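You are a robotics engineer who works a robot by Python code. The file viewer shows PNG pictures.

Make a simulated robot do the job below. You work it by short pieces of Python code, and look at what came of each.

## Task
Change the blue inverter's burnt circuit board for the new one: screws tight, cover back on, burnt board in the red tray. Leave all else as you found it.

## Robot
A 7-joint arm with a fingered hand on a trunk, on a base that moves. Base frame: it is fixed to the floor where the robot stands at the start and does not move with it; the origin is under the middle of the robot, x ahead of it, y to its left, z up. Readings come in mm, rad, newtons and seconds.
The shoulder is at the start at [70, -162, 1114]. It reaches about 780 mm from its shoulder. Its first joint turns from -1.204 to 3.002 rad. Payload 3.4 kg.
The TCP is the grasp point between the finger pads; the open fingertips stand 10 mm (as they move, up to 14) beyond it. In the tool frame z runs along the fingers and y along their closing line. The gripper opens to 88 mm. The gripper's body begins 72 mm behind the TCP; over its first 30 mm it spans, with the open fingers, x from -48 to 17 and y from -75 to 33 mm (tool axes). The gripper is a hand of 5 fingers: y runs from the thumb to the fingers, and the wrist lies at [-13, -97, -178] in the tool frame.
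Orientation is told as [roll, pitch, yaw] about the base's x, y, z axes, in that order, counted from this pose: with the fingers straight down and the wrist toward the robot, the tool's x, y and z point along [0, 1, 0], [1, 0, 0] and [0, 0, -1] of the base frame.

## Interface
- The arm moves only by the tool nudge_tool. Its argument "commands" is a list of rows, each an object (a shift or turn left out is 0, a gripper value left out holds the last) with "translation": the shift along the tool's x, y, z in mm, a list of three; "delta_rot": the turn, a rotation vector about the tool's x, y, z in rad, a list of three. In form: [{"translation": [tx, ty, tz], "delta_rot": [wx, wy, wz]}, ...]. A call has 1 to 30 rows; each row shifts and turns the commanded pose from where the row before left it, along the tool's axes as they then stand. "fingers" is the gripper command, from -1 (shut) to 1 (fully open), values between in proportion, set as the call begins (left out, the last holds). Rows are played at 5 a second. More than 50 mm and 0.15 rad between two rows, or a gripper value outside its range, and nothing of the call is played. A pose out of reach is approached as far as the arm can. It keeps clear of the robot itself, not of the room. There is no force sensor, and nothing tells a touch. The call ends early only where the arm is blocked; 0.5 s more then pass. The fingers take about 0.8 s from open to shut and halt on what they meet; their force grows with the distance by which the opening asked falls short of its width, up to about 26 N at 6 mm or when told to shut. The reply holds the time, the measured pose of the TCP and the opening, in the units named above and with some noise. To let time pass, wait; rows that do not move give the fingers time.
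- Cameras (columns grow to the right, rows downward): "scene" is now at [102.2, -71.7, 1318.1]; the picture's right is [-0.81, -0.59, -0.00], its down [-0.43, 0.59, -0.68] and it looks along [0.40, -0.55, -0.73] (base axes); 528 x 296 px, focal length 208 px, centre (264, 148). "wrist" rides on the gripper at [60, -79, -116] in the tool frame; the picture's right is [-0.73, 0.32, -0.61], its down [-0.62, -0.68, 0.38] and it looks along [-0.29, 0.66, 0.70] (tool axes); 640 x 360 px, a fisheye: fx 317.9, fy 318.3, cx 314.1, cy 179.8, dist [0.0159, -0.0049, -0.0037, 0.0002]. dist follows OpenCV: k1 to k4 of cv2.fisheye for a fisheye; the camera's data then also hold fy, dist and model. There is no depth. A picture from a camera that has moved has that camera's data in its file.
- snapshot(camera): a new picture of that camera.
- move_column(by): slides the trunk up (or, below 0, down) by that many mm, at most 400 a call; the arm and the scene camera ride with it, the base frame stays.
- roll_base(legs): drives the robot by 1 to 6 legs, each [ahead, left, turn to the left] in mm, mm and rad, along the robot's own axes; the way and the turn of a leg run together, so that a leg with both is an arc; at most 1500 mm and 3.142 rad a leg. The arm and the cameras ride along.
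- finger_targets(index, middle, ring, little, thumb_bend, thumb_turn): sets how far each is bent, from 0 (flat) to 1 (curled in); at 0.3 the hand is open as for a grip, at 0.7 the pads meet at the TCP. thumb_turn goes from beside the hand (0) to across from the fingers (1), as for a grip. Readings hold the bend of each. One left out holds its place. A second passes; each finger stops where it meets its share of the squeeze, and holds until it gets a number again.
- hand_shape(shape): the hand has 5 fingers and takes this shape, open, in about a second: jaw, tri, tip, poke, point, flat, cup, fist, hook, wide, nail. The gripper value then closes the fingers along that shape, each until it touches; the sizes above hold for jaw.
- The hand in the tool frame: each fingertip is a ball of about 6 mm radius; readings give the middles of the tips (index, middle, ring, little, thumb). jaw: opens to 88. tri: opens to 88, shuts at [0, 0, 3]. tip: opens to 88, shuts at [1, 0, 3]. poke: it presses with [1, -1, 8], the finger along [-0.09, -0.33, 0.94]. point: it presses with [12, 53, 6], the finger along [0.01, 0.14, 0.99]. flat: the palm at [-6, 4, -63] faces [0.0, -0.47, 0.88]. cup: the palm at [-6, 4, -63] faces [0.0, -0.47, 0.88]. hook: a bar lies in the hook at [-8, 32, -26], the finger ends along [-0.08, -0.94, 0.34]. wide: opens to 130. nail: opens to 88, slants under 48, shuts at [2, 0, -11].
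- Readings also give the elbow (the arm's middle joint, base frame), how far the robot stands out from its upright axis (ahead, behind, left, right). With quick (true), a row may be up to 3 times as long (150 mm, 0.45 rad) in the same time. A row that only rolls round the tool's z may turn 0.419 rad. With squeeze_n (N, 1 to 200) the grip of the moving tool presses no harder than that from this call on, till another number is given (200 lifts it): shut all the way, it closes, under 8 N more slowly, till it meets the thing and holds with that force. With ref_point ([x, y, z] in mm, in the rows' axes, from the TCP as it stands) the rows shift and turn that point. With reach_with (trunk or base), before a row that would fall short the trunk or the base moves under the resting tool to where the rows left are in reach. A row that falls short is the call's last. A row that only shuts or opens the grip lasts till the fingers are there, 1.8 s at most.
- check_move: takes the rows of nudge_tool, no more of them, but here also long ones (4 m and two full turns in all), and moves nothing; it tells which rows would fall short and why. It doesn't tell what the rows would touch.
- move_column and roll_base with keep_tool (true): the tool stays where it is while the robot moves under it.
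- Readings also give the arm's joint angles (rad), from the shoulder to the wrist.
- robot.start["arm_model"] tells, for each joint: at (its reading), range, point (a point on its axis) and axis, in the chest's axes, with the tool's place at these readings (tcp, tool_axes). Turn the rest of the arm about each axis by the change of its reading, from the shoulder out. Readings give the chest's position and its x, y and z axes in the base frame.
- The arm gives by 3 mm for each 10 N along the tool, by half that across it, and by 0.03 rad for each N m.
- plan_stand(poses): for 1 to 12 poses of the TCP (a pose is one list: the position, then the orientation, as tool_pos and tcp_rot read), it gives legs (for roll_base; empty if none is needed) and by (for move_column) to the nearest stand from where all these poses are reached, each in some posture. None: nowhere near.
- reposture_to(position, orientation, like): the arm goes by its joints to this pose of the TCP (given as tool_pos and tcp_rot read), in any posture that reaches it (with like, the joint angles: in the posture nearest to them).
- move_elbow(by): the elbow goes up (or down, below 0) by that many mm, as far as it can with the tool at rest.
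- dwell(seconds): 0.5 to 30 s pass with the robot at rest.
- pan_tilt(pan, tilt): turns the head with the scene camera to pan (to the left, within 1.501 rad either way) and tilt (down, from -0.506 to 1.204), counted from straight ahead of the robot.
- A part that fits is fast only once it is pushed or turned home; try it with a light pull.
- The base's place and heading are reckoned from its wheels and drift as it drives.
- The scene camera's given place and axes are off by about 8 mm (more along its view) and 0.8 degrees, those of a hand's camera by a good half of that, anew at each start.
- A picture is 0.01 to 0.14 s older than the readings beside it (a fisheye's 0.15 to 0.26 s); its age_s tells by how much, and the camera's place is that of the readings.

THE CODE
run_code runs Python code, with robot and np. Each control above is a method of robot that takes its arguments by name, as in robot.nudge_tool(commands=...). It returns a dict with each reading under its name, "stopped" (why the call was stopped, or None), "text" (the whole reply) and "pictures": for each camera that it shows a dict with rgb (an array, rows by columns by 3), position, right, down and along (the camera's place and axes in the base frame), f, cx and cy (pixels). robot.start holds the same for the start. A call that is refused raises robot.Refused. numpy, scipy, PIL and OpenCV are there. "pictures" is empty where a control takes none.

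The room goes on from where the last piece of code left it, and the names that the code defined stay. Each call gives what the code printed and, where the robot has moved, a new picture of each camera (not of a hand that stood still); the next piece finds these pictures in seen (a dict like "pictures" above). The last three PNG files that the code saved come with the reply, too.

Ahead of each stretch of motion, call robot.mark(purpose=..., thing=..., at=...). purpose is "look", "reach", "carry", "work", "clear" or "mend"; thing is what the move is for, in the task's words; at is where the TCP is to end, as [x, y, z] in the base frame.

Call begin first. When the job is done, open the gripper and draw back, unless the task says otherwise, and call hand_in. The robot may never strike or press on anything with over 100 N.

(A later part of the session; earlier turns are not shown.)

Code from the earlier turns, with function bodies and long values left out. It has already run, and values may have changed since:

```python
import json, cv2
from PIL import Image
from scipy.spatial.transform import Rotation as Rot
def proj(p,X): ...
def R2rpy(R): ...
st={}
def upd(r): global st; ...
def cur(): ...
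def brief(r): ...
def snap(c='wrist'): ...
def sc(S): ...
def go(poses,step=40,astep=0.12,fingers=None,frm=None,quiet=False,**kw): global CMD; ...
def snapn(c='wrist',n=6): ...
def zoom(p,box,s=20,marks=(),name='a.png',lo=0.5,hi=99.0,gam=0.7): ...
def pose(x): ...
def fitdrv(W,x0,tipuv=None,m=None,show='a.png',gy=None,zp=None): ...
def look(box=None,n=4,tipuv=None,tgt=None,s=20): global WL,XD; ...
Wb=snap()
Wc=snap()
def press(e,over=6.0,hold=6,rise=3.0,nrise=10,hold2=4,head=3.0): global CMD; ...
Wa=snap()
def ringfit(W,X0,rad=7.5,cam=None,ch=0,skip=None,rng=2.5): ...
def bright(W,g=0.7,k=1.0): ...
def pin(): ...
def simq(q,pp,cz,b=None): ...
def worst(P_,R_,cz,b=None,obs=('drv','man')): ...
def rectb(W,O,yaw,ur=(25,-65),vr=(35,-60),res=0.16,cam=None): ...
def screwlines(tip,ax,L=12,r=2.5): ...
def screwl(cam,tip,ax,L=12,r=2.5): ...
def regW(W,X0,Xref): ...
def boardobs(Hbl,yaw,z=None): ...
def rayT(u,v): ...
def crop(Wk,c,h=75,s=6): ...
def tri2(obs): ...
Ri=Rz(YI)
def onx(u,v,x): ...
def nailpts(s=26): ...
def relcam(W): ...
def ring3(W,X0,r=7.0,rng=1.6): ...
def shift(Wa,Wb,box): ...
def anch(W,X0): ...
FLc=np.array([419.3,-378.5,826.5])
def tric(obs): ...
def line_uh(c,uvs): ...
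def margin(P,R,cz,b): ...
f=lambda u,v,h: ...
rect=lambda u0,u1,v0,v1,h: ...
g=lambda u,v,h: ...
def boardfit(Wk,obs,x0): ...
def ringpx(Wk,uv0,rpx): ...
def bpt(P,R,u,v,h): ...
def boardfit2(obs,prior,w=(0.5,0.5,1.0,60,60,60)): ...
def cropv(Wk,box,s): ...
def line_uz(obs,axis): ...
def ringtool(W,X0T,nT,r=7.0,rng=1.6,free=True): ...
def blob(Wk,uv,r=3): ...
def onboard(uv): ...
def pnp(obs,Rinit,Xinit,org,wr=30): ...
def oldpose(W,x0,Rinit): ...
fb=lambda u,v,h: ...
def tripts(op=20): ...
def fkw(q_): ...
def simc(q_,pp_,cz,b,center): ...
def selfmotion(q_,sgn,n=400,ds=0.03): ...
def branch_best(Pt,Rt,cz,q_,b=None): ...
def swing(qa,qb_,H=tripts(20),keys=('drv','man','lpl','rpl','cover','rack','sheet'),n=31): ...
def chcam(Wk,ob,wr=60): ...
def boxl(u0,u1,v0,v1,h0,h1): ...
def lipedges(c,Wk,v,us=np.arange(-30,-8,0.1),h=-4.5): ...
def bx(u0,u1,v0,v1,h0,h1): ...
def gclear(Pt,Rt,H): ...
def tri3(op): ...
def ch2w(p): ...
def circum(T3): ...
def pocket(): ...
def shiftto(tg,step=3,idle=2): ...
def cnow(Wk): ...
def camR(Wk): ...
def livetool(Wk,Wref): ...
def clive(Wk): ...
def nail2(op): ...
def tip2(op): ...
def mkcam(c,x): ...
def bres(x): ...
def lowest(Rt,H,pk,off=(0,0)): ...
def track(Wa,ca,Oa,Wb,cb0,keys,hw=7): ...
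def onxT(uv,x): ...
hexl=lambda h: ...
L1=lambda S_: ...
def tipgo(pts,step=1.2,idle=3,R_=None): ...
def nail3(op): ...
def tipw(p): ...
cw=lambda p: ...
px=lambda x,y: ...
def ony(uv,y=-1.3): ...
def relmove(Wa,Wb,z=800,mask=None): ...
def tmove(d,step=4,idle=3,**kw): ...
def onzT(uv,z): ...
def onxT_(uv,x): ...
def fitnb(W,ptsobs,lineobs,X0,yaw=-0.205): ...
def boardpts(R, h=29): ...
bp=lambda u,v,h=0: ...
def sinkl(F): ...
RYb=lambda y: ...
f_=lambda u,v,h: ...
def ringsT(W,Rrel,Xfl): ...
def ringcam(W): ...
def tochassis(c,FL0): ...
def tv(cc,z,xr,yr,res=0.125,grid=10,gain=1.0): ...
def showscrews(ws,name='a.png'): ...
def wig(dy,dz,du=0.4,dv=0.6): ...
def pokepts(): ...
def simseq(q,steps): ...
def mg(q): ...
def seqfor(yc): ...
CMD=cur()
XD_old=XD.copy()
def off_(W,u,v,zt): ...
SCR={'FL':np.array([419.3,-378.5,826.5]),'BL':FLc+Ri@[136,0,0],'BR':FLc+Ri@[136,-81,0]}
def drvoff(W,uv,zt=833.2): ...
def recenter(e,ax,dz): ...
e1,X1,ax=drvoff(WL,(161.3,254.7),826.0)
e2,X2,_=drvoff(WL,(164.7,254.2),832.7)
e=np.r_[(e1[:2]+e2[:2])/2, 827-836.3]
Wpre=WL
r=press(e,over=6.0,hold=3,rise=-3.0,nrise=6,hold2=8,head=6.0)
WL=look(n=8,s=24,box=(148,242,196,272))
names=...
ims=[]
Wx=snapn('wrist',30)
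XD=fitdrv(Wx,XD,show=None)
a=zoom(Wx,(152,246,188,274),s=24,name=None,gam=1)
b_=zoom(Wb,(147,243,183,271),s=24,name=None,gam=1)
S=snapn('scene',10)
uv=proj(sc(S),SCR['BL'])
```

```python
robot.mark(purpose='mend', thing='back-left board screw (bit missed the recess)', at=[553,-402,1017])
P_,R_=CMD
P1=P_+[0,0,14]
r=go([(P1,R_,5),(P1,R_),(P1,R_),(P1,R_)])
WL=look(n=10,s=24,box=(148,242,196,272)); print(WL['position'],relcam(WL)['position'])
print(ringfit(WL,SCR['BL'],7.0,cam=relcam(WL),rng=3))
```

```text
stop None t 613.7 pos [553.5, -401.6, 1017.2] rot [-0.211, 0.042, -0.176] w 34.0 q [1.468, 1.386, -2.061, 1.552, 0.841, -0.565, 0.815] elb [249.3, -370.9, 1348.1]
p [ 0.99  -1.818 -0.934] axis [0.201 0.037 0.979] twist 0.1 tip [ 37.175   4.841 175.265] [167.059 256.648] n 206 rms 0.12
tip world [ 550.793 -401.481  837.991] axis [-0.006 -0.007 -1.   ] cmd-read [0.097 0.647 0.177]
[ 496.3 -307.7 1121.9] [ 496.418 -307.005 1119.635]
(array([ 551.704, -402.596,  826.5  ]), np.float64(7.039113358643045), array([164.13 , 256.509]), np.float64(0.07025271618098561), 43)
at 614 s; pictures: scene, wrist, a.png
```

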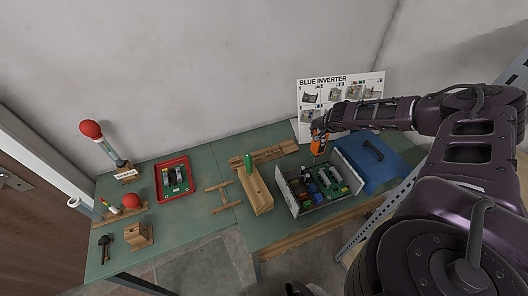

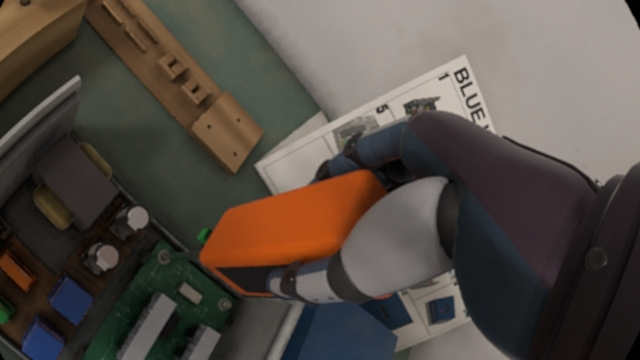

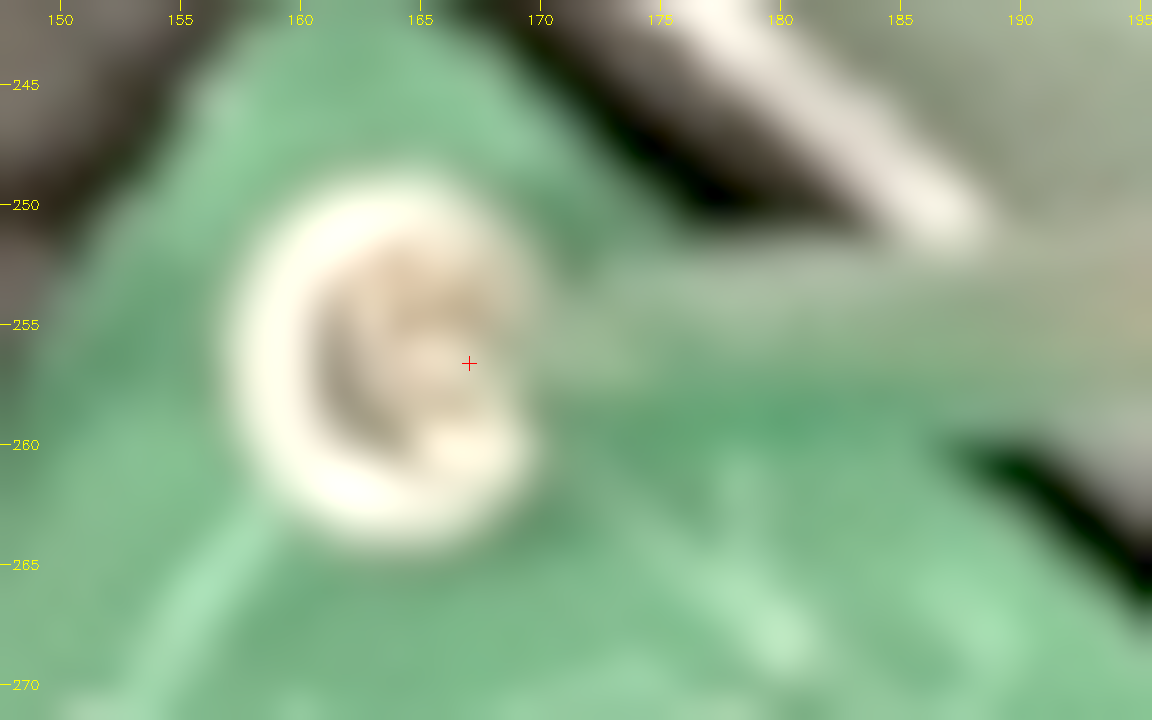

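```python
XDs=XD.copy()
for w,nm in ((Wa,'BR'),(Wb,'BL'),(Wc,'BL')):
    x=fitdrv(w,XD_old,show=None); P,R=w['tcp']; p,Rd_=pose(x); t=P+R@(p+Rd_@[0,0,180]); rf=ringfit(w,SCR[nm],7.0,cam=relcam(w),rng=3)
    print(nm,'tip',t.round(1),'ring',rf[0].round(1),round(rf[1],2),rf[2].round(1),'e',(rf[0]-t).round(1),'axis',(R@Rd_[:,2]).round(3),'yaw',R2rpy(R)[2].round(2))
XD=XDs
print([ (n,globals()[n]['tcp'][0].round(1)) for n in ['W%d'%i for i in range(10,56)] if n in globals() and isinstance(globals()[n],dict) and 'tcp' in globals()[n]])
```

```text
p [-1.047 -0.598 -3.125] axis [ 0.223 -0.007  0.975] twist 5.5 tip [ 39.13   -1.828 172.33 ] [162.149 260.638] n 197 rms 0.14
BR tip [ 534.9 -480.3  833.2] ring [ 535.7 -482.4  826.5] 6.77 [161.7 260.5] e [ 0.8 -2.2 -6.7] axis [-0.025  0.005 -1.   ] yaw -0.39
p [-0.801 -0.415 -3.101] axis [0.237 0.    0.971] twist 4.7 tip [ 41.912  -0.343 171.758] [160.644 257.373] n 198 rms 0.11
BL tip [ 550.6 -400.3  833.3] ring [ 551.5 -403.6  826.5] 6.86 [161.2 257.5] e [ 0.9 -3.3 -6.8] axis [ 0.016  0.015 -1.   ] yaw -0.46
p [-0.731 -0.52  -3.2  ] axis [0.237 0.002 0.972] twist 4.6 tip [ 41.913  -0.154 171.675] [160.771 257.189] n 198 rms 0.12
BL tip [ 550.8 -400.3  833.4] ring [ 551.7 -403.5  826.5] 6.86 [161.2 257.3] e [ 0.9 -3.1 -6.9] axis [ 0.017  0.014 -1.   ] yaw -0.46
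[('W10', array([ 411.4, -360.6,  823.4])), ('W11', array([ 412.1, -362.6,  817.1])), ('W12', array([ 412.2, -361.5,  819.9])), ('W13', array([ 411.8, -361.5,  820.1])), ('W14', array([ 411.9, -361.7,  817.3])), ('W15', array([ 411.1, -363.5,  817.3])), ('W16', array([ 411.9, -361.5,  822.3])), ('W17', array([ 410.1, -366.2,  855.4])), ('W18', array([ 367.1, -357.1,  843. ])), ('W19', array([ 361.6, -342.9,  834.3])), ('W20', array([ 367.1, -343.3,  825.9])), ('W21', array([ 376.8, -344.9,  824.1])), ('W22', array([ 395.6, -344.2,  824.5])), ('W23', array([ 409. , -361.9,  823.1])), ('W24', array([ 420.1, -389.1,  846.1])), ('W25', array([ 411.2, -348.9,  829.2])), ('W26', array([ 427.3, -389.2,  847. ])), ('W27', array([ 466.4, -389.9,  827.2])), ('W28', array([ 462.2, -391.4,  813.2])), ('W29', array([ 463.7, -391.4,  810. ])), ('W30', array([ 463.6, -391.4,  810.3])), ('W31', array([ 465., -390.,  822.])), ('W32', array([ 465., -390.,  822.])), ('W33', array([ 473.6, -415.1,  812.1])), ('W34', array([ 461.1, -385.4,  846.1])), ('W35', array([ 461.1, -385.4,  846.1])), ('W36', array([ 460.8, -386. ,  825.5])), ('W37', array([ 460.9, -385.9,  825.5])), ('W38', array([ 461.5, -385.8,  833.5])), ('W39', array([ 478.4, -398.1,  845.7])), ('W40', array([ 479.4, -400.5,  829.2])), ('W41', array([ 479.5, -400.3,  810.7])), ('W42', array([ 479.4, -400.4,  811. ])), ('W43', array([ 478.9, -399.7,  819.2])), ('W44', array([ 479. , -399.6,  819.1])), ('W45', array([ 479. , -401.3,  948.6])), ('W46', array([ 479. , -401.3,  948.6])), ('W47', array([ 424.6, -376.7, 1063.9])), ('W48', array([ 559.6, -149.3, 1060. ])), ('W49', array([ 556.5, -146.9, 1053.4])), ('W50', array([ 554.8, -144.7, 1040.2])), ('W51', array([ 555.8, -143.6,  988.8])), ('W52', array([ 555.5, -144. ,  988.4])),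 ('W53', array([ 547.4, -399.4, 1024.2])), ('W54', array([ 551.6, -403.4,  874.3])), ('W55', array([ 551.8, -404.5,  840.8]))]
at 614 s; pictures: none, as the robot has not moved
```

```python
def tiprel(w,x0,show=False):
    x=fitdrv(w,x0,show=None); c=relcam(w); o=[]
    for nm,p in (('BL',(136,0,0)),('BR',(136,-81,0))):
        rf=ringfit(w,SCR[nm],7.0,cam=c,rng=3.5); o.append((np.array(p,float),rf[2]))
    cc=chcam(w,o,wr=300); Pt_,Rt_=cc['tool']; p,Rd_=pose(x); t=Pt_+Rt_@(p+Rd_@[0,0,180]); print('   tip in chassis',t.round(1)); return t
for w,x0 in ((Wb,XD_old),(Wc,XD_old),(Wa,XD_old),(Wpre,XD),(Wx,XD),(WL,XD)): tiprel(w,x0)
Image.fromarray(np.hstack([zoom(w,(140,235,245,325),s=8,name=None) for w in (Wb,Wx)])).save('a.png')
```

```text
p [-0.801 -0.415 -3.101] axis [0.237 0.    0.971] twist 4.7 tip [ 41.912  -0.343 171.758] [160.644 257.373] n 198 rms 0.11
tool in chassis [132.9  -0.6 182.5] by reading [131.2   0.2 183.6] rot [-0. -0. -0.] [ 0.  -0.1 -0.   0.1 -0.  -0.  -0. ]
   tip in chassis [134.7   2.7   5.7]
p [-0.731 -0.52  -3.2  ] axis [0.237 0.002 0.972] twist 4.6 tip [ 41.913  -0.154 171.675] [160.771 257.189] n 198 rms 0.12
tool in chassis [132.7  -0.6 182.6] by reading [131.2   0.2 183.6] rot [-0. -0. -0.] [ 0.  -0.  -0.   0.1 -0.  -0.  -0. ]
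   tip in chassis [134.7   2.6   5.9]
p [-1.047 -0.598 -3.125] axis [ 0.223 -0.007  0.975] twist 5.5 tip [ 39.13   -1.828 172.33 ] [162.149 260.638] n 197 rms 0.14
tool in chassis [140.1 -79.2 182.4] by reading [137.9 -78.  183.4] rot [0. 0. 0.] [-0.  0.  0. -0.  0.  0.  0.]
   tip in chassis [135.  -79.4   5.8]
p [ 1.266 -1.469 -0.29 ] axis [0.203 0.041 0.978] twist -0.1 tip [ 37.727   5.879 175.826] [167.035 255.504] n 206 rms 0.11
tool in chassis [138.4  -3.1 188.2] by reading [137.2  -1.8 189. ] rot [-0. -0. -0.] [ 0.1 -0.1 -0.1  0.1 -0.  -0.  -0. ]
   tip in chassis [136.9  -2.7   8.3]
p [ 0.144 -1.744 -2.047] axis [0.179 0.033 0.983] twist 1.6 tip [ 32.303   4.246 174.956] [171.088 260.266] n 203 rms 0.12
tool in chassis [138.1   3.  184.8] by reading [137.3   3.9 184.9] rot [-0. -0. -0.] [ 0. -0. -0.  0. -0. -0. -0.]
   tip in chassis [136.5  -1.7   6.9]
p [ 0.987 -1.814 -0.934] axis [0.201 0.037 0.979] twist 0.1 tip [ 37.183   4.829 175.263] [167.045 256.654] n 206 rms 0.12
tool in chassis [137.7   1.2 190.1] by reading [136.1   2.7 190.7] rot [0. 0. 0.] [-0.  0.  0. -0.  0.  0.  0.]
   tip in chassis [135.    0.8  10.9]
at 614 s; pictures: a.png
```

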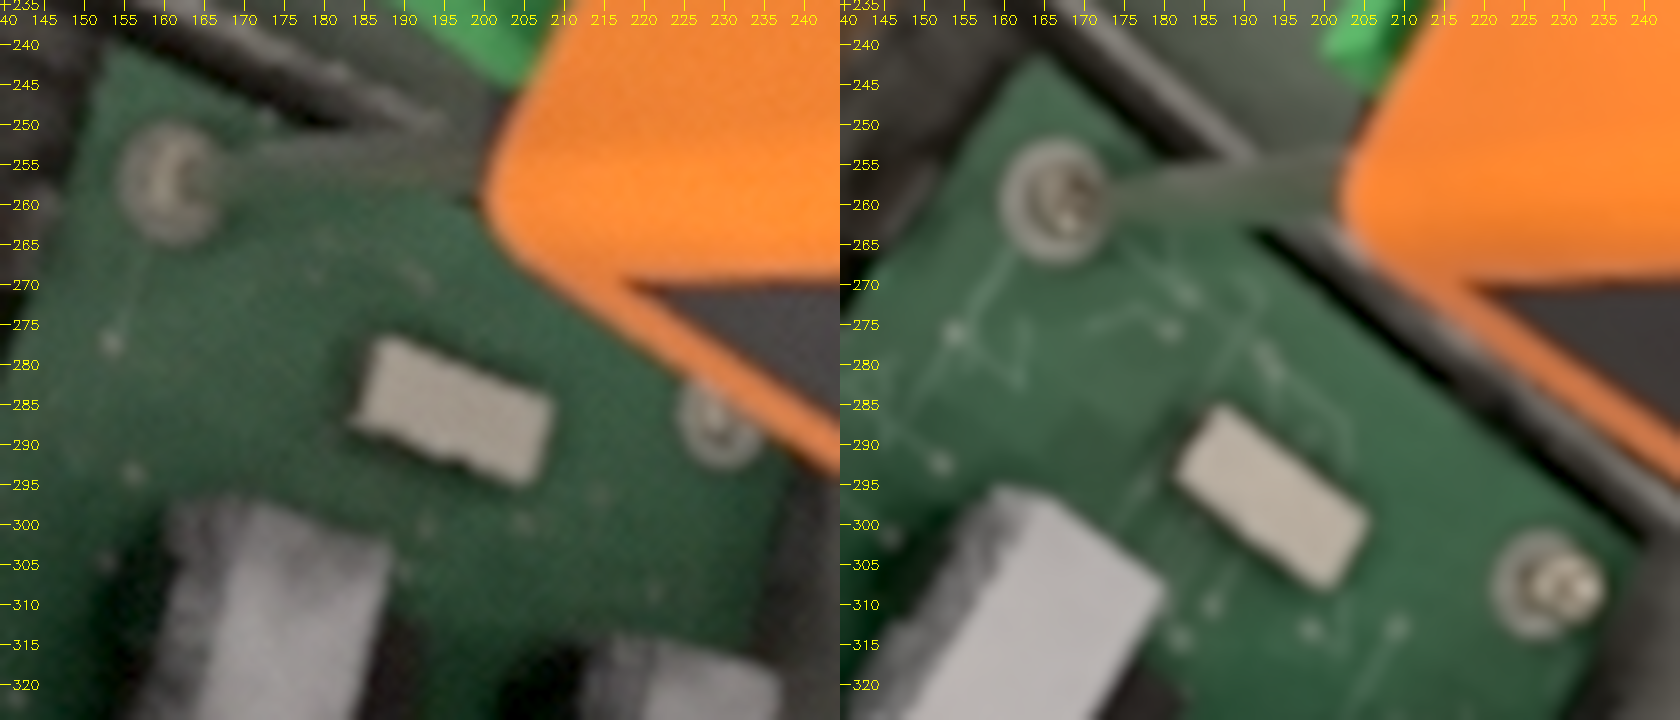

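```python
def tipch(w,names=('BL','BR'),quiet=False):
    global XD
    XD=fitdrv(w,XD,show=None); c=relcam(w); o=[]
    for nm in names:
        rf=ringfit(w,SCR[nm],7.0,cam=c,rng=3.5); o.append((Ri.T@(SCR[nm]-FLc),rf[2]))
    cc=chcam(w,o,wr=300); Pt_,Rt_=cc['tool']; p,Rd_=pose(XD); t=Pt_+Rt_@(p+Rd_@[0,0,180]); print('   tip in chassis',t.round(2),'axis',(Rt_@Rd_[:,2]).round(3)); return t,cc
P_,R_=CMD
P1=P_+Ri@np.array([1.0,-0.6,-1.5])
r=go([(P1,R_),(P1,R_),(P1,R_),(P1,R_)])
WL=snapn('wrist',8); t,cc=tipch(WL)
zoom(WL,(148,242,196,272),s=24,name='a.png',marks=[proj(cc,t),proj(cc,[136,0,6.7]),proj(cc,[136,0,3.7])])
```

```text
stop None t 614.6 pos [554.2, -402.9, 1017.4] rot [-0.211, 0.042, -0.176] w 34.0 q [1.464, 1.381, -2.061, 1.543, 0.841, -0.56, 0.817] elb [253.7, -367.2, 1346.2]
p [ 0.984 -1.808 -0.919] axis [0.202 0.036 0.979] twist 0.1 tip [ 37.291   4.747 175.259] [166.905 256.654] n 206 rms 0.12
tool in chassis [138.8   0.8 188.9] by reading [137.1   1.5 190.9] rot [0. 0. 0.] [-0.   0.1  0.1 -0.1  0.   0.   0. ]
   tip in chassis [136.02   0.51   9.67] axis [-0.005 -0.008 -1.   ]
at 615 s; pictures: scene, wrist, a.png
```

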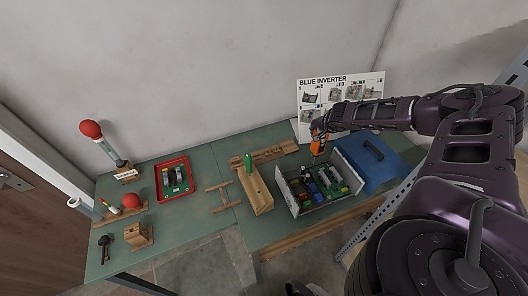

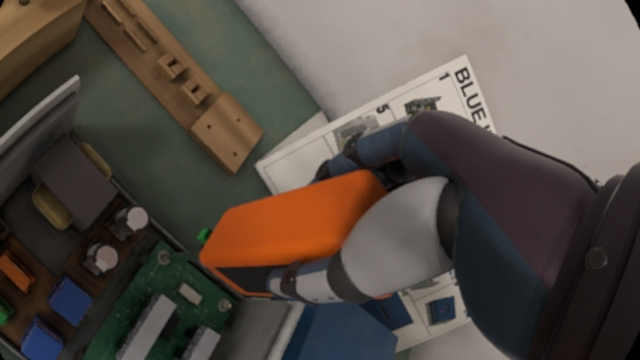

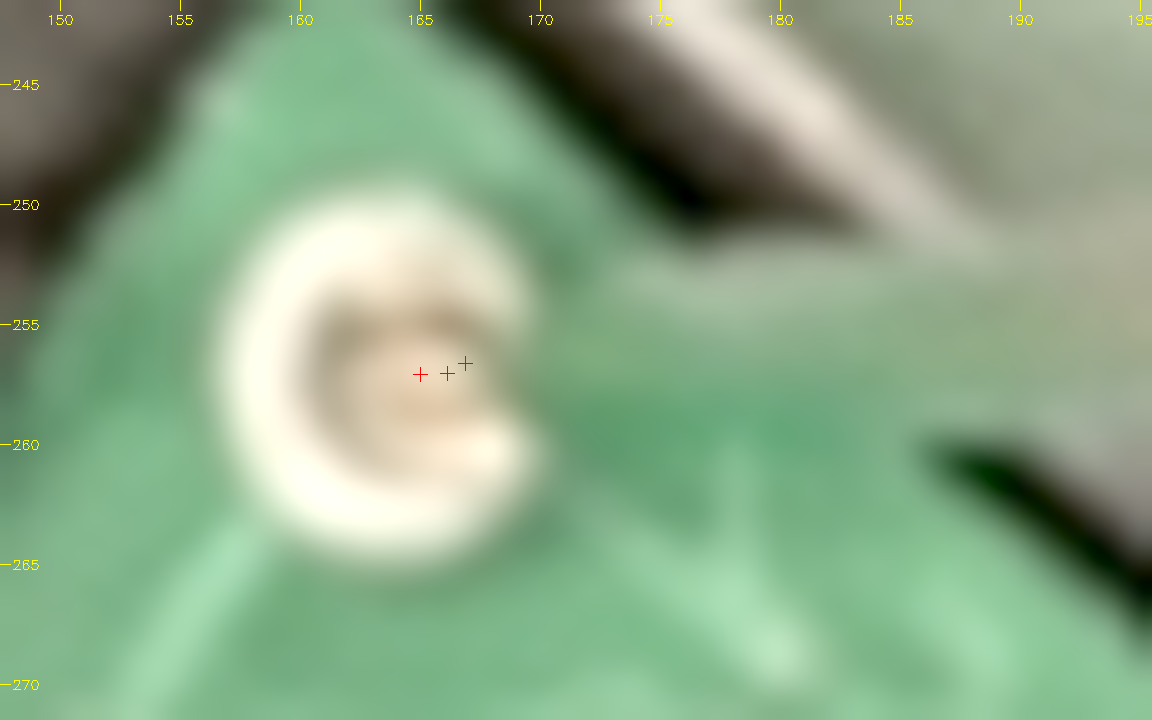

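```python
robot.mark(purpose='work', thing='back-left board screw', at=[553,-403,1004])
def pressdown(zs,lat=(0,0)):
    global CMD
    P,R=CMD; rows=[]; a=P
    for z in zs:
        p=P+np.array([lat[0],lat[1],-z]); rows.append({'translation':(R.T@(p-a)).tolist()}); a=p
    r=upd(robot.nudge_tool(commands=rows)); CMD=(a,R); brief(r); print('cmd',a.round(1),r['fingertips'])
    w=dict(r['pictures']['wrist']); w['tcp']=cur(); return w
Wp_=pressdown([1.5,3,5,7,9,9,9,9.5,10,10.5,11,11.5,12,12,12,12,12,12],lat=(0,-0.3))
t,cc=tipch(Wp_)
zoom(Wp_,(148,242,196,272),s=24,name='a.png',marks=[proj(cc,t),proj(cc,[136,0,6.7]),proj(cc,[136,0,3.7])])
```

```text
stop None t 618.4 pos [555.1, -402.9, 1008.4] rot [-0.211, 0.037, -0.172] w 34.0 q [1.431, 1.363, -2.061, 1.517, 0.815, -0.527, 0.848] elb [256.9, -366.6, 1341.5]
cmd [ 554.5 -402.  1003.9] [[8.1, 26.0, 4.2], [-11.4, 28.0, 2.7], [-22.8, 43.9, 1.0], [-35.8, 42.0, -12.3], [-1.0, -24.1, 5.4]]
Traceback (most recent call last):
  File "code443", line 9, in <module>
    Wp_=pressdown([1.5,3,5,7,9,9,9,9.5,10,10.5,11,11.5,12,12,12,12,12,12],lat=(0,-0.3))
  File "code443", line 8, in pressdown
    w=dict(r['pictures']['wrist']); w['tcp']=cur(); return w
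           ~~~~~~~~~~~~~^^^^^^^^^
KeyError: 'wrist'
at 619 s; pictures: scene, wrist
```

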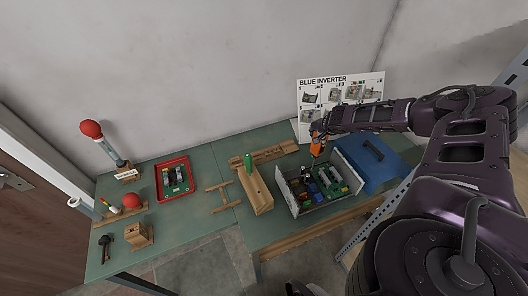

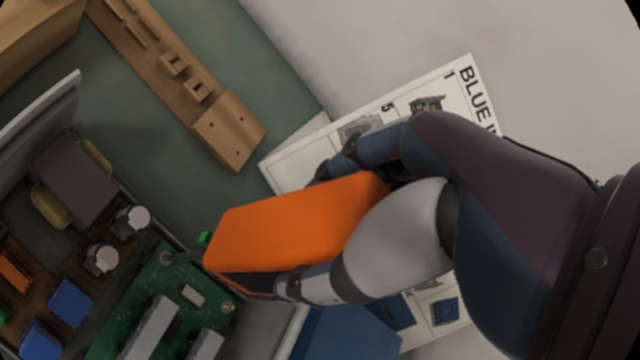

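```python
Wp_=dict(seen['wrist']); Wp_['tcp']=cur()
robot.mark(purpose='carry', thing='power driver to the back-right screw', at=[537,-484,1020])
P_,R_=CMD
P1=P_+[0,0,19]
r=go([(P1,R_,7),(P1,R_),(P1,R_),(P1,R_)])
XDk=XD.copy(); t0,cc0=tipch(Wp_); a=zoom(Wp_,(148,242,188,276),s=20,name=None,marks=[proj(cc0,t0),proj(cc0,[136,0,6.7]),proj(cc0,[136,0,3.7])])
XD=XDk; WL=snapn('wrist',12); t,cc=tipch(WL)
b_=zoom(WL,(144,242,184,276),s=20,name=None,marks=[proj(cc,t),proj(cc,[136,0,6.7]),proj(cc,[136,0,3.7])]); Image.fromarray(np.hstack([a,b_])).save('a.png')
```

```text
stop None t 620.2 pos [552.7, -404.1, 1023.2] rot [-0.209, 0.041, -0.175] w 34.0 q [1.471, 1.393, -2.044, 1.555, 0.86, -0.578, 0.787] elb [250.2, -366.3, 1349.3]
p [-0.92  -1.134 -1.722] axis [0.217 0.023 0.976] twist 6.2 tip [ 38.11    3.047 173.945] [165.512 257.34 ] n 202 rms 0.16
tool in chassis [138.9   0.5 181.3] by reading [138.    1.7 181.9] rot [-0. -0. -0.] [ 0.1 -0.1 -0.1  0.1 -0.  -0.  -0. ]
   tip in chassis [135.3    1.3    3.22] axis [-0.014  0.007 -1.   ]
p [ 0.378 -1.604 -1.132] axis [0.246 0.038 0.969] twist 2.5 tip [ 44.621   5.182 173.213] [161.151 251.043] n 206 rms 0.13
tool in chassis [139.   -0.2 195.6] by reading [135.8   0.1 196.7] rot [0. 0. 0.] [-0.  0.  0. -0.  0.  0.  0.]
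   tip in chassis [136.76   7.52  16.86] axis [-0.004  0.039 -0.999]
at 620 s; pictures: scene, wrist, a.png
```

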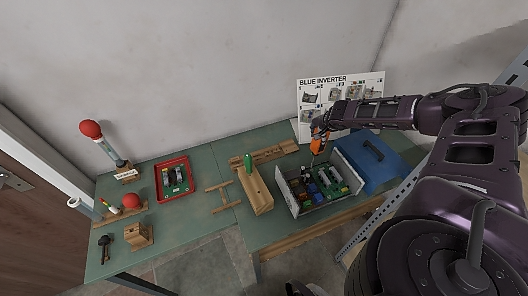

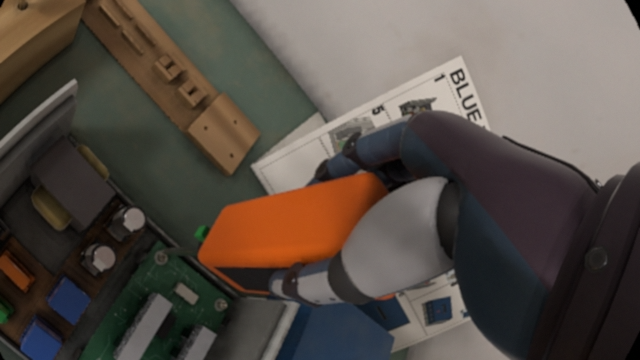

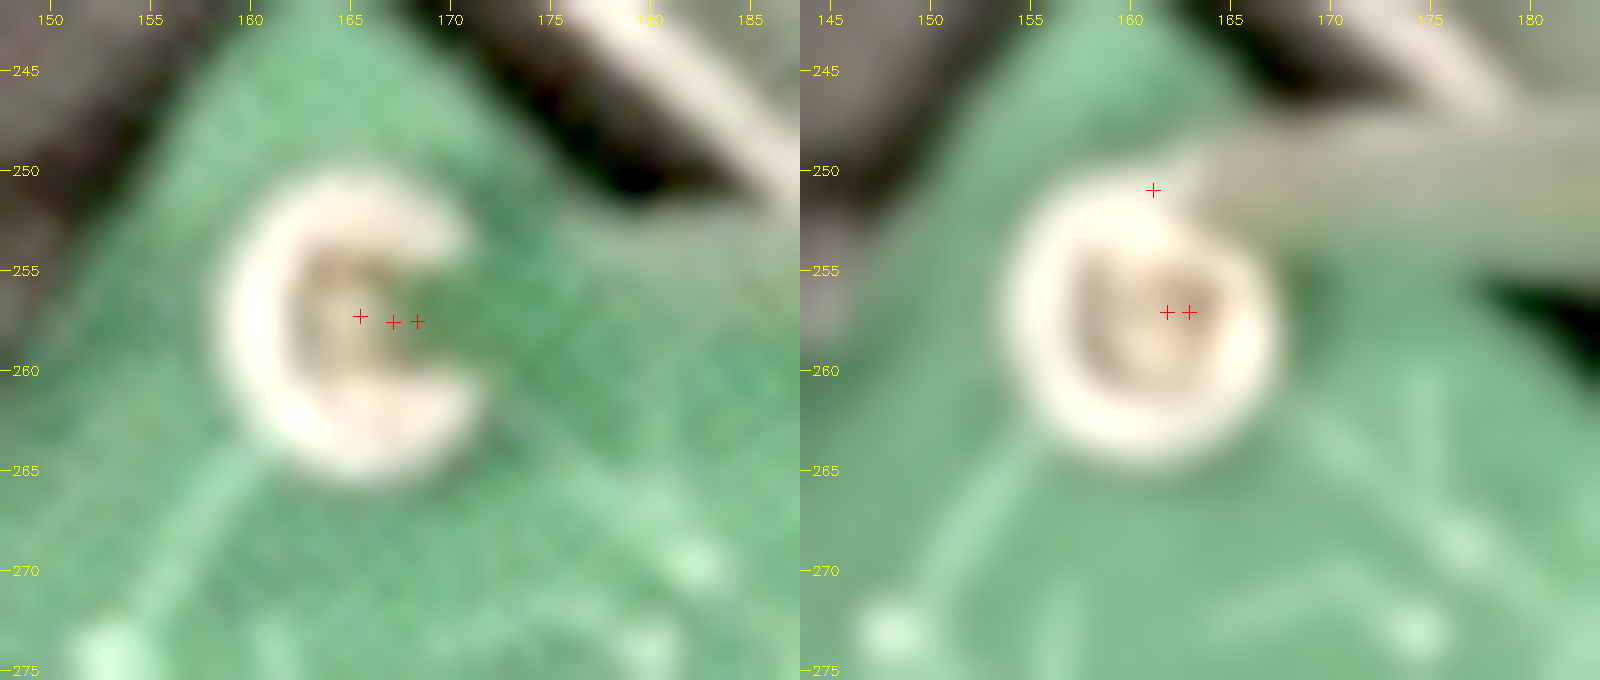

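```python
BIAS=np.array([-0.5,0.9,0])
def drvto(t_now,ax_now,t_new,via=(),step=20):
    """move the tip from t_now to t_new (chassis frame) and stand the driver upright"""
    P_,R_=CMD; p,Rd=pose(XD); tl=p+Rd@[0,0,180]; tipc=P_+R_@tl
    w=np.cross(Ri@ax_now,[0,0,-1.]); Rn=Rot.from_rotvec(w).as_matrix()@R_
    ps=[(tipc+Ri@(np.array(v,float)-t_now)-Rn@tl,Rn,s) for v,s in list(via)+[(t_new,step)]]
    return go(ps+[ps[-1]]*3)
def axis_of(cc): return cc['tool'][1]@pose(XD)[1][:,2]
TB=np.array([136,-81,0.])+BIAS
r=drvto(t,axis_of(cc),TB+[0,0,12.5],via=[(TB+[0,6,18],25)],step=6)
WL=snapn('wrist',8); t,cc=tipch(WL)
uv=proj(cc,t).astype(int); zoom(WL,(uv[0]-20,uv[1]-15,uv[0]+28,uv[1]+15),s=24,name='a.png',marks=[proj(cc,t),proj(cc,[136,-81,6.7]),proj(cc,[136,-81,3.7])])
```

```text
stop None t 622.1 pos [537.4, -482.3, 1020.2] rot [-0.247, 0.042, -0.174] w 34.0 q [1.438, 1.408, -2.063, 1.292, 1.189, -0.405, 0.375] elb [243.2, -371.0, 1344.3]
p [ 0.675 -1.701 -1.216] axis [0.248 0.041 0.968] twist 2.0 tip [ 45.31    5.675 173.006] [160.876 250.116] n 205 rms 0.12
tool in chassis [138.1 -81.9 192. ] by reading [135.6 -79.6 193.7] rot [0. 0. 0.] [-0.  0.  0. -0.  0.  0.  0.]
   tip in chassis [136.23 -80.29  13.04] axis [-0.001  0.004 -1.   ]
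at 622 s; pictures: scene, wrist, a.png
```

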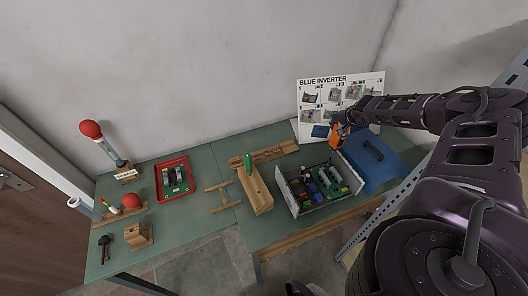

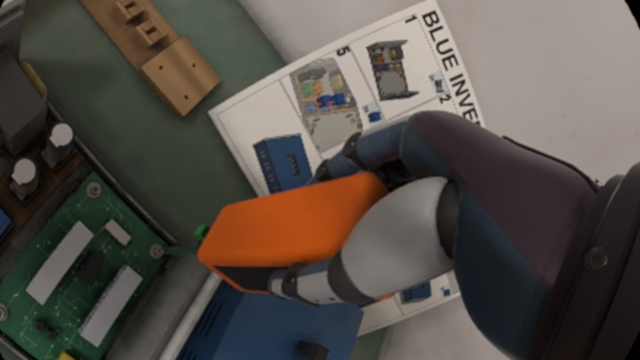

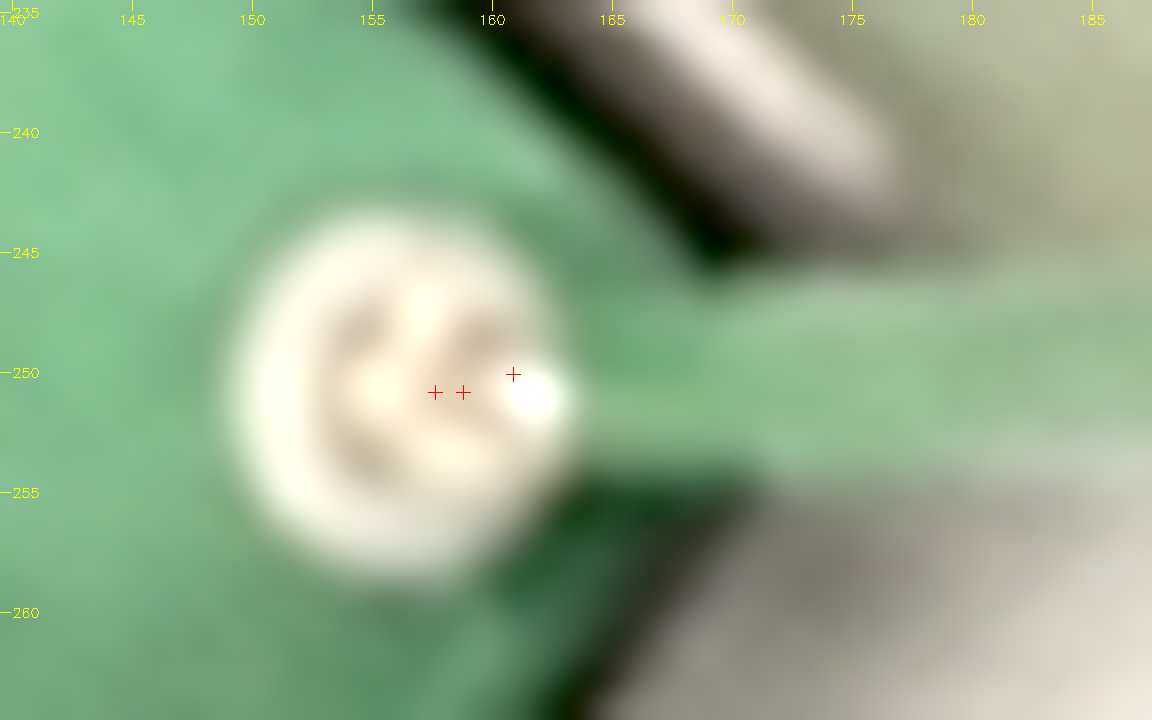

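```python
robot.mark(purpose='work', thing='back-right board screw', at=[537,-482,1005])
def pressdown(zs,lat=(0,0)):
    global CMD
    P,R=CMD; rows=[]; a=P
    for z in zs:
        p=P+np.array([lat[0],lat[1],-z]); rows.append({'translation':(R.T@(p-a)).tolist()}); a=p
    r=upd(robot.nudge_tool(commands=rows)); CMD=(a,R); brief(r); print('cmd',a.round(1),r['fingertips'])
lat=Ri@np.r_[(TB-t)[:2],0]
pressdown([2,4.3,6.3,8.3,10.3,12.3,12.3,12.8,13.3,13.8,14.3,14.8,15.3,15.3],lat=lat[:2])
ws=[snap('wrist') for _ in range(4)]
XDk=XD.copy(); ims=[]
for w in ws:
    t0,cc0=tipch(w); ims.append(zoom(w,(146,234,180,268),s=14,name=None,marks=[proj(cc0,t0),proj(cc0,[136,-81,6.7]),proj(cc0,[136,-81,3.7])]))
Image.fromarray(np.hstack(ims)).save('a.png')
```

```text
stop None t 625.1 pos [536.0, -481.9, 1007.9] rot [-0.246, 0.033, -0.175] w 33.8 q [1.398, 1.388, -2.065, 1.269, 1.169, -0.363, 0.417] elb [250.3, -367.8, 1341.2]
cmd [ 536.7 -480.5 1003.4] [[8.2, 26.2, 3.0], [-10.7, 27.6, 3.4], [-22.8, 43.9, 1.0], [-35.8, 42.0, -12.3], [1.2, -23.3, 4.7]]
p [ 0.003 -1.546 -1.946] axis [0.24  0.036 0.97 ] twist 2.8 tip [ 43.266   5.013 172.655] [162.372 251.973] n 203 rms 0.13
tool in chassis [136.1 -79.8 183.4] by reading [134.1 -79.5 181.4] rot [0. 0. 0.] [-0.1  0.1  0.1 -0.1  0.   0.   0. ]
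   tip in chassis [135.26 -79.9    5.31] axis [ 0.003 -0.003 -1.   ]
p [ 0.07  -1.646 -2.062] axis [0.241 0.038 0.97 ] twist 2.7 tip [ 43.364   5.192 172.52 ] [162.42  251.725] n 203 rms 0.13
tool in chassis [136.3 -79.9 181.8] by reading [134.1 -79.5 181.4] rot [0. 0. 0.] [-0.  0.  0. -0.  0.  0.  0.]
   tip in chassis [135.6  -79.87   3.86] axis [ 0.005 -0.003 -1.   ]
p [ 0.066 -1.596 -1.959] axis [0.241 0.037 0.97 ] twist 2.8 tip [ 43.533   5.149 172.583] [162.231 251.662] n 203 rms 0.13
tool in chassis [136.3 -80.  181.8] by reading [134.1 -79.5 181.4] rot [0. 0. 0.] [-0.  0.  0. -0.  0.  0.  0.]
   tip in chassis [135.53 -79.87   3.74] axis [ 0.005 -0.002 -1.   ]
p [ 0.073 -1.61  -1.967] axis [0.242 0.038 0.97 ] twist 2.7 tip [ 43.652   5.211 172.545] [162.17  251.522] n 203 rms 0.13
tool in chassis [136.2 -80.1 181.5] by reading [134.1 -79.5 181.4] rot [0. 0. 0.] [-0.  0.  0. -0.  0.  0.  0.]
   tip in chassis [135.56 -79.77   3.48] axis [ 0.005 -0.001 -1.   ]
at 626 s; pictures: scene, wrist, a.png
```

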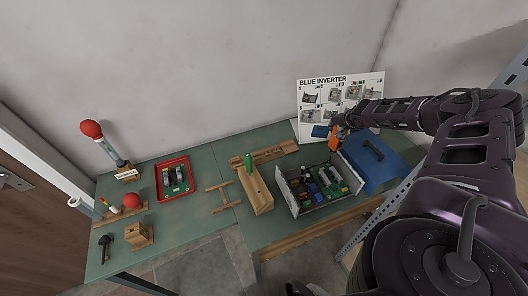

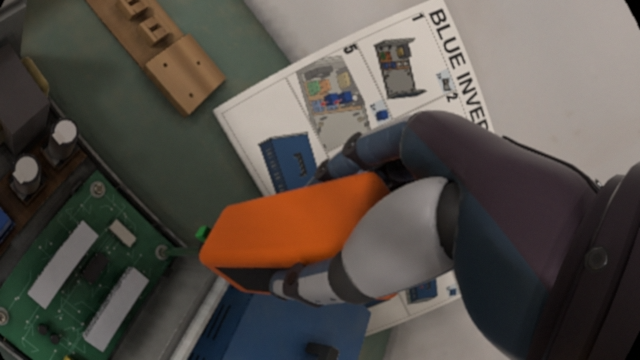

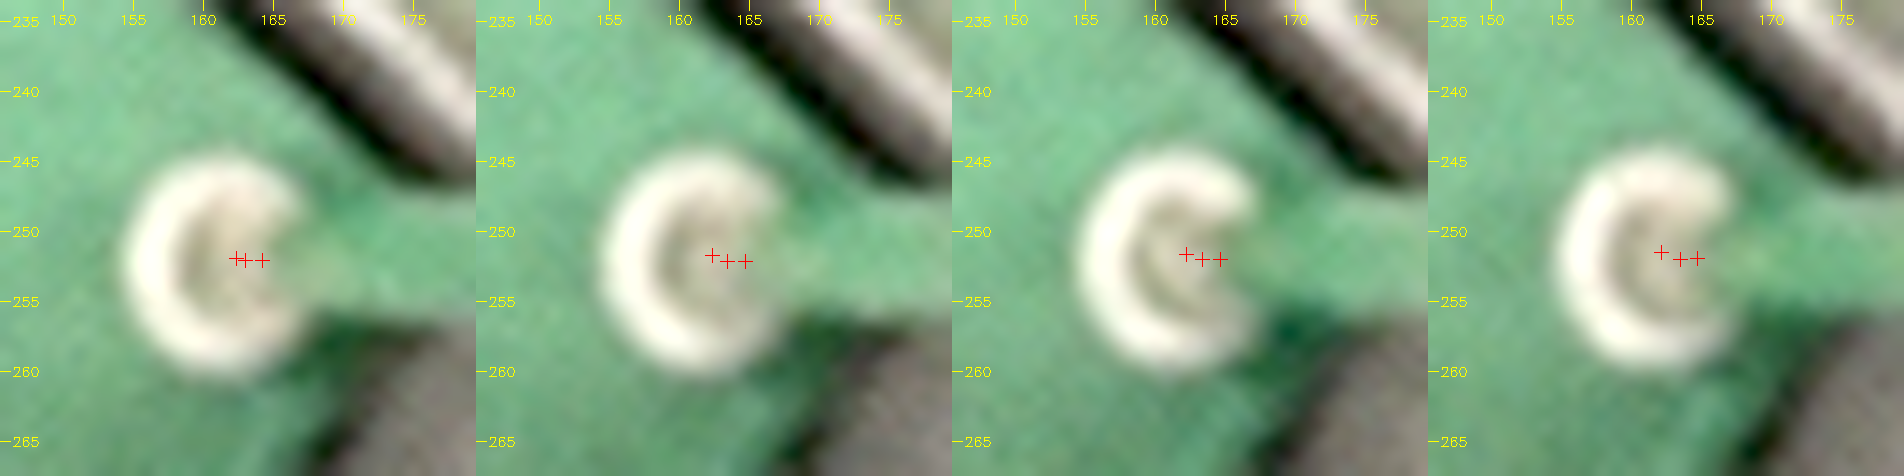

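```python
w=dict(seen['wrist']); w['tcp']=cur(); x=fitdrv(w,XD,show=None)
pressdown([1,2,2])
ws=[]
for _ in range(6):
    r=robot.snapshot(camera='wrist'); w=dict(r['pictures']['wrist']); w['tcp']=cur(); w['t']=r.get('time_s'); ws.append(w)
P_,R_=CMD
for w in ws: print(w['t'],end=' '); x=fitdrv(w,XD,show=None)
```

```text
p [ 0.168 -1.713 -1.971] axis [0.241 0.04  0.97 ] twist 2.7 tip [ 43.512   5.483 172.585] [162.444 251.388] n 204 rms 0.13
stop None t 629.3 pos [535.6, -483.9, 1005.8] rot [-0.248, 0.033, -0.173] w 33.8 q [1.391, 1.382, -2.068, 1.262, 1.166, -0.353, 0.419] elb [249.7, -367.7, 1340.0]
cmd [ 536.7 -480.5 1001.4] [[8.7, 25.2, 2.6], [-10.9, 28.1, 2.7], [-22.8, 43.9, 1.0], [-35.8, 42.0, -12.3], [-2.1, -22.8, 5.1]]
None p [-1.718 -0.983 -2.422] axis [0.257 0.034 0.966] twist 8.4 tip [ 44.503   5.083 171.436] [161.583 250.833] n 195 rms 0.16
None p [-2.244 -1.164 -3.179] axis [0.255 0.031 0.966] twist 10.1 tip [ 43.702   4.469 170.767] [162.082 251.761] n 191 rms 0.15
None p [-1.894 -1.103 -3.173] axis [0.256 0.034 0.966] twist 11.2 tip [ 44.178   5.075 170.721] [162.024 250.905] n 187 rms 0.17
None p [-1.966 -0.952 -2.741] axis [0.259 0.034 0.965] twist 8.5 tip [ 44.653   5.121 171.011] [161.565 250.608] n 194 rms 0.17
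None p [-2.796 -0.869 -3.554] axis [0.255 0.025 0.967] twist 12.6 tip [ 43.097   3.621 170.44 ] [162.196 252.839] n 188 rms 0.18
None p [-1.89  -1.33  -3.388] axis [0.255 0.04  0.966] twist 10.6 tip [ 44.031   5.836 170.509] [162.649 250.296] n 189 rms 0.17
at 631 s; pictures: scene, wrist
```

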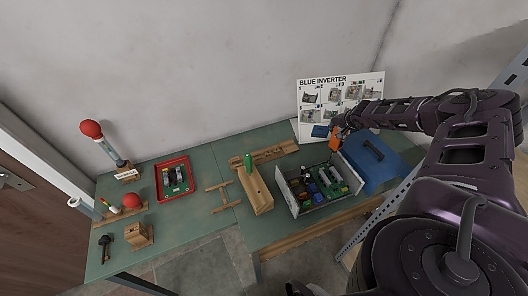

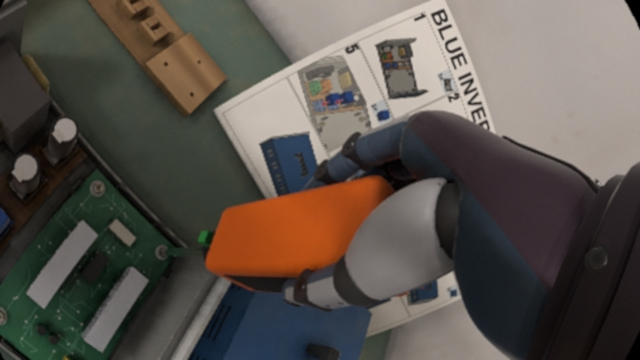

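```python
robot.mark(purpose='carry', thing='power driver to the front-left screw', at=[419,-378,1020])
P_,R_=CMD
P1=P_+[0,0,22]
r=go([(P1,R_,8),(P1,R_),(P1,R_)])
WL=snapn('wrist',8); XD=fitdrv(WL,XDk,show='b.png'); t,cc=tipch(WL); print(st['fingertips'])
uv=proj(cc,[136,-81,0]).astype(int); zoom(WL,(uv[0]-15,uv[1]-15,uv[0]+33,uv[1]+15),s=24,name='a.png',marks=[proj(cc,t),proj(cc,[136,-81,6.7]),proj(cc,[136,-81,3.7])])
```

```text
stop None t 632.7 pos [536.8, -481.1, 1024.4] rot [-0.247, 0.04, -0.174] w 33.8 q [1.44, 1.424, -2.037, 1.314, 1.178, -0.429, 0.372] elb [238.6, -371.6, 1345.6]
p [-1.217 -1.535 -3.127] axis [0.276 0.046 0.96 ] twist 9.2 tip [ 48.447   6.784 169.686] [159.463 246.322] n 194 rms 0.17
p [-1.216 -1.537 -3.13 ] axis [0.276 0.046 0.96 ] twist 9.2 tip [ 48.447   6.787 169.683] [159.465 246.318] n 194 rms 0.17
tool in chassis [136.6 -80.2 197.1] by reading [134.8 -78.6 197.9] rot [0. 0. 0.] [-0.  0.  0. -0.  0.  0.  0.]
   tip in chassis [136.26 -74.72  20.58] axis [ 0.006  0.033 -0.999]
[[8.7, 25.2, 2.6], [-9.7, 28.4, 2.6], [-22.8, 43.9, 1.0], [-35.8, 42.0, -12.3], [-2.1, -22.8, 5.1]]
at 633 s; pictures: scene, wrist, b.png, a.png
```

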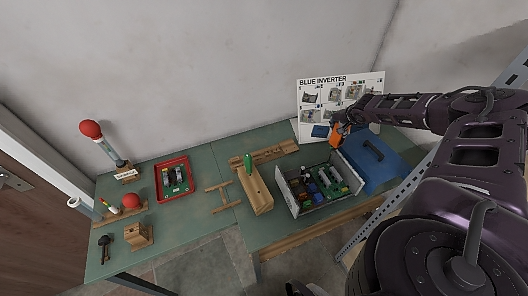

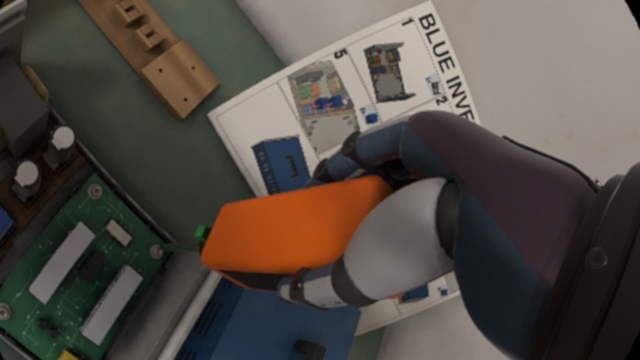

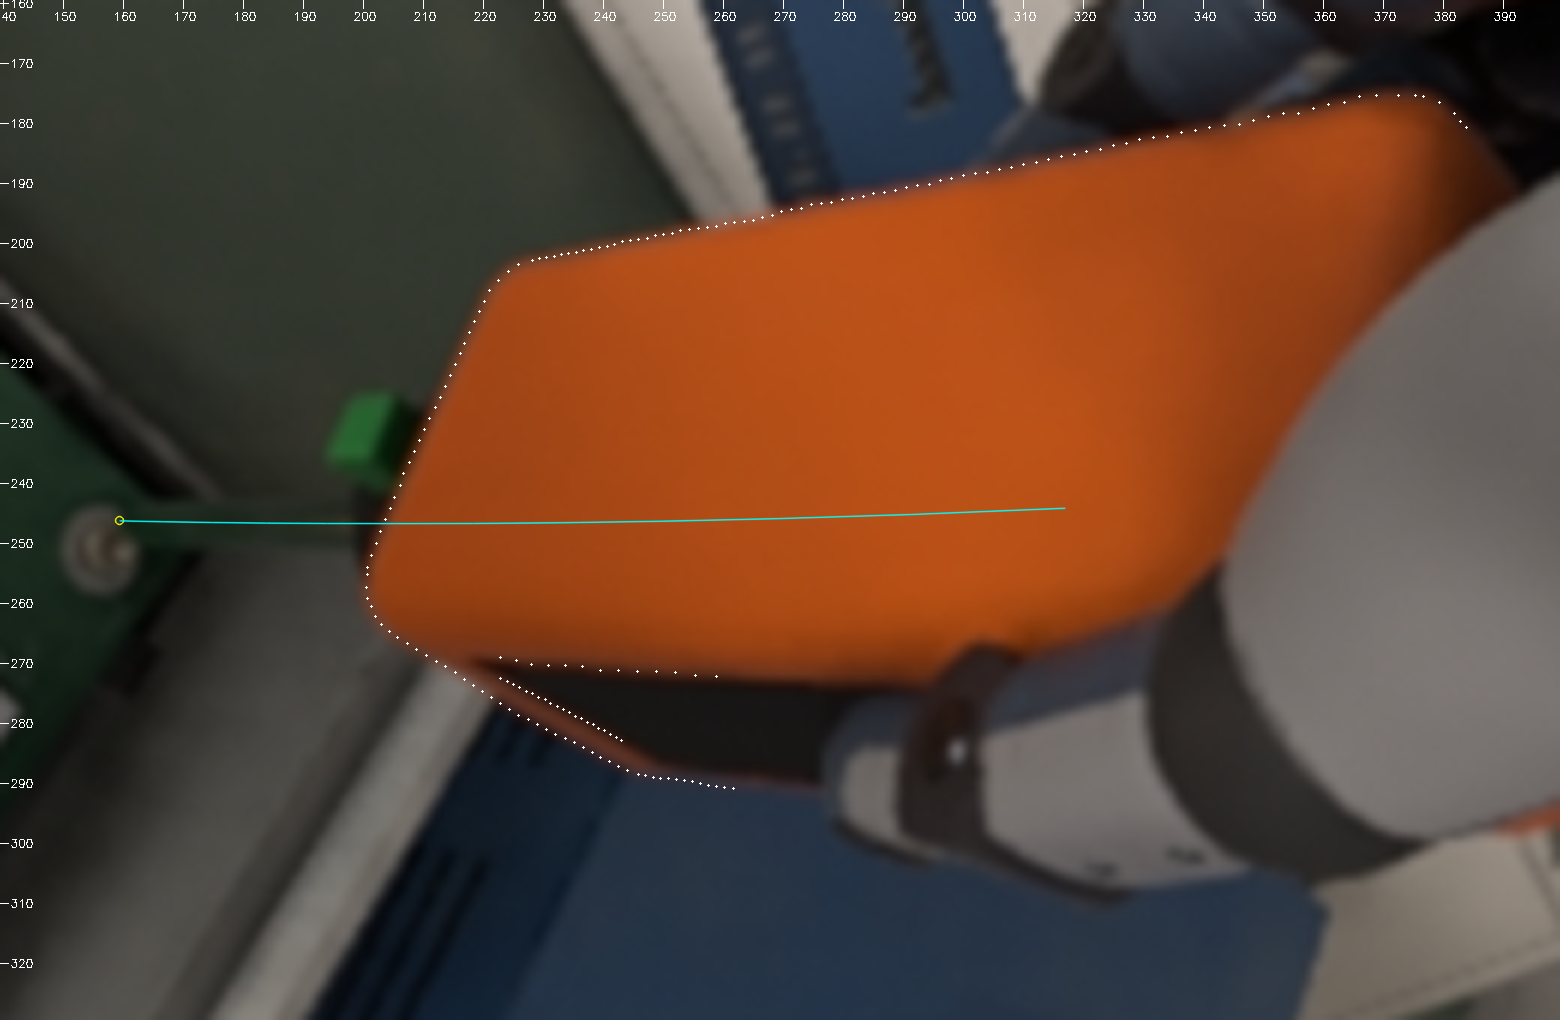

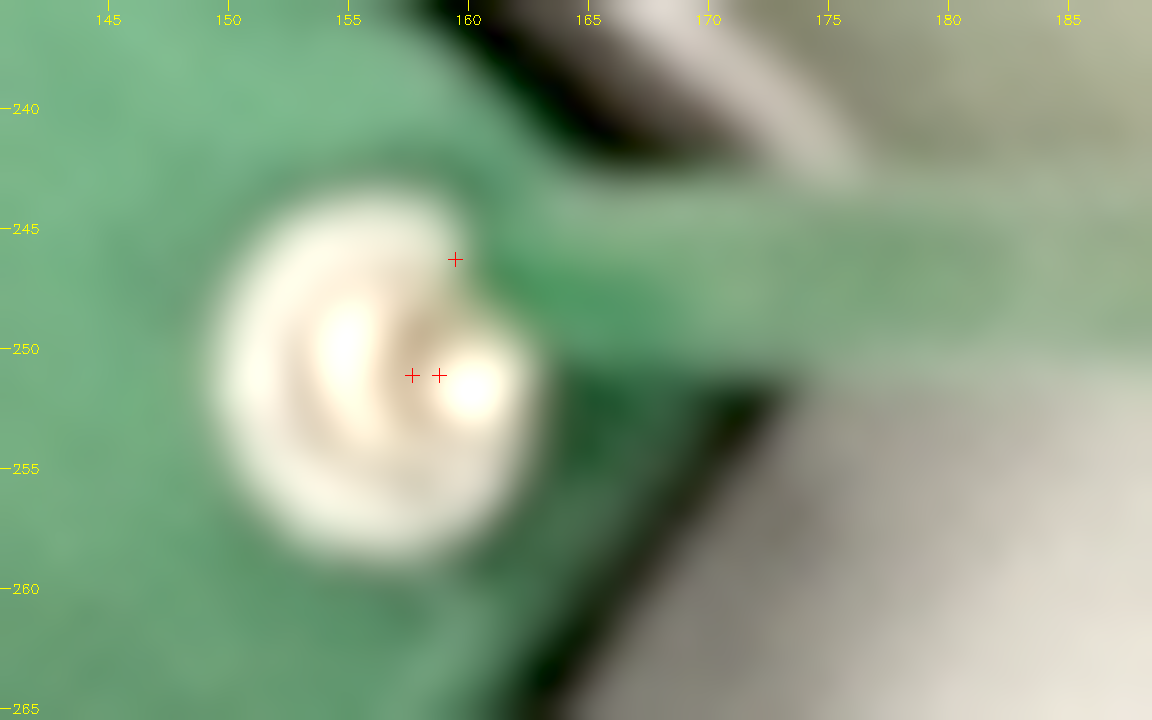

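```python
TF=np.array([0,0,0.])+BIAS
r=drvto(t,axis_of(cc),TF+[0,0,13.5],via=[((130,-72,52),20),((15,-8,50),35),(TF+[0,0,24],15)],step=6)
WL=snapn('wrist',8); XD=fitdrv(WL,XD,show=None); c=relcam(WL)
print([proj(c,SCR[k]).round(1) for k in SCR])
Image.fromarray(bright(WL,0.6)['rgb'][100:360,60:400]).resize((1360,1040),Image.LANCZOS).save('a.png')
```

```text
stop None t 635.6 pos [417.4, -376.4, 1016.6] rot [-0.275, 0.046, -0.179] w 33.8 q [1.478, 1.768, -2.166, 2.058, 0.394, -0.733, 1.045] elb [130.2, -377.1, 1350.8]
p [-0.827 -1.845 -3.037] axis [0.269 0.054 0.962] twist 7.8 tip [ 47.657   7.8   170.042] [160.691 246.056] n 188 rms 0.14
[array([157.9, 244.8]), array([230.7, 151.4]), array([271.8, 200.3])]
at 636 s; pictures: scene, wrist, a.png
```

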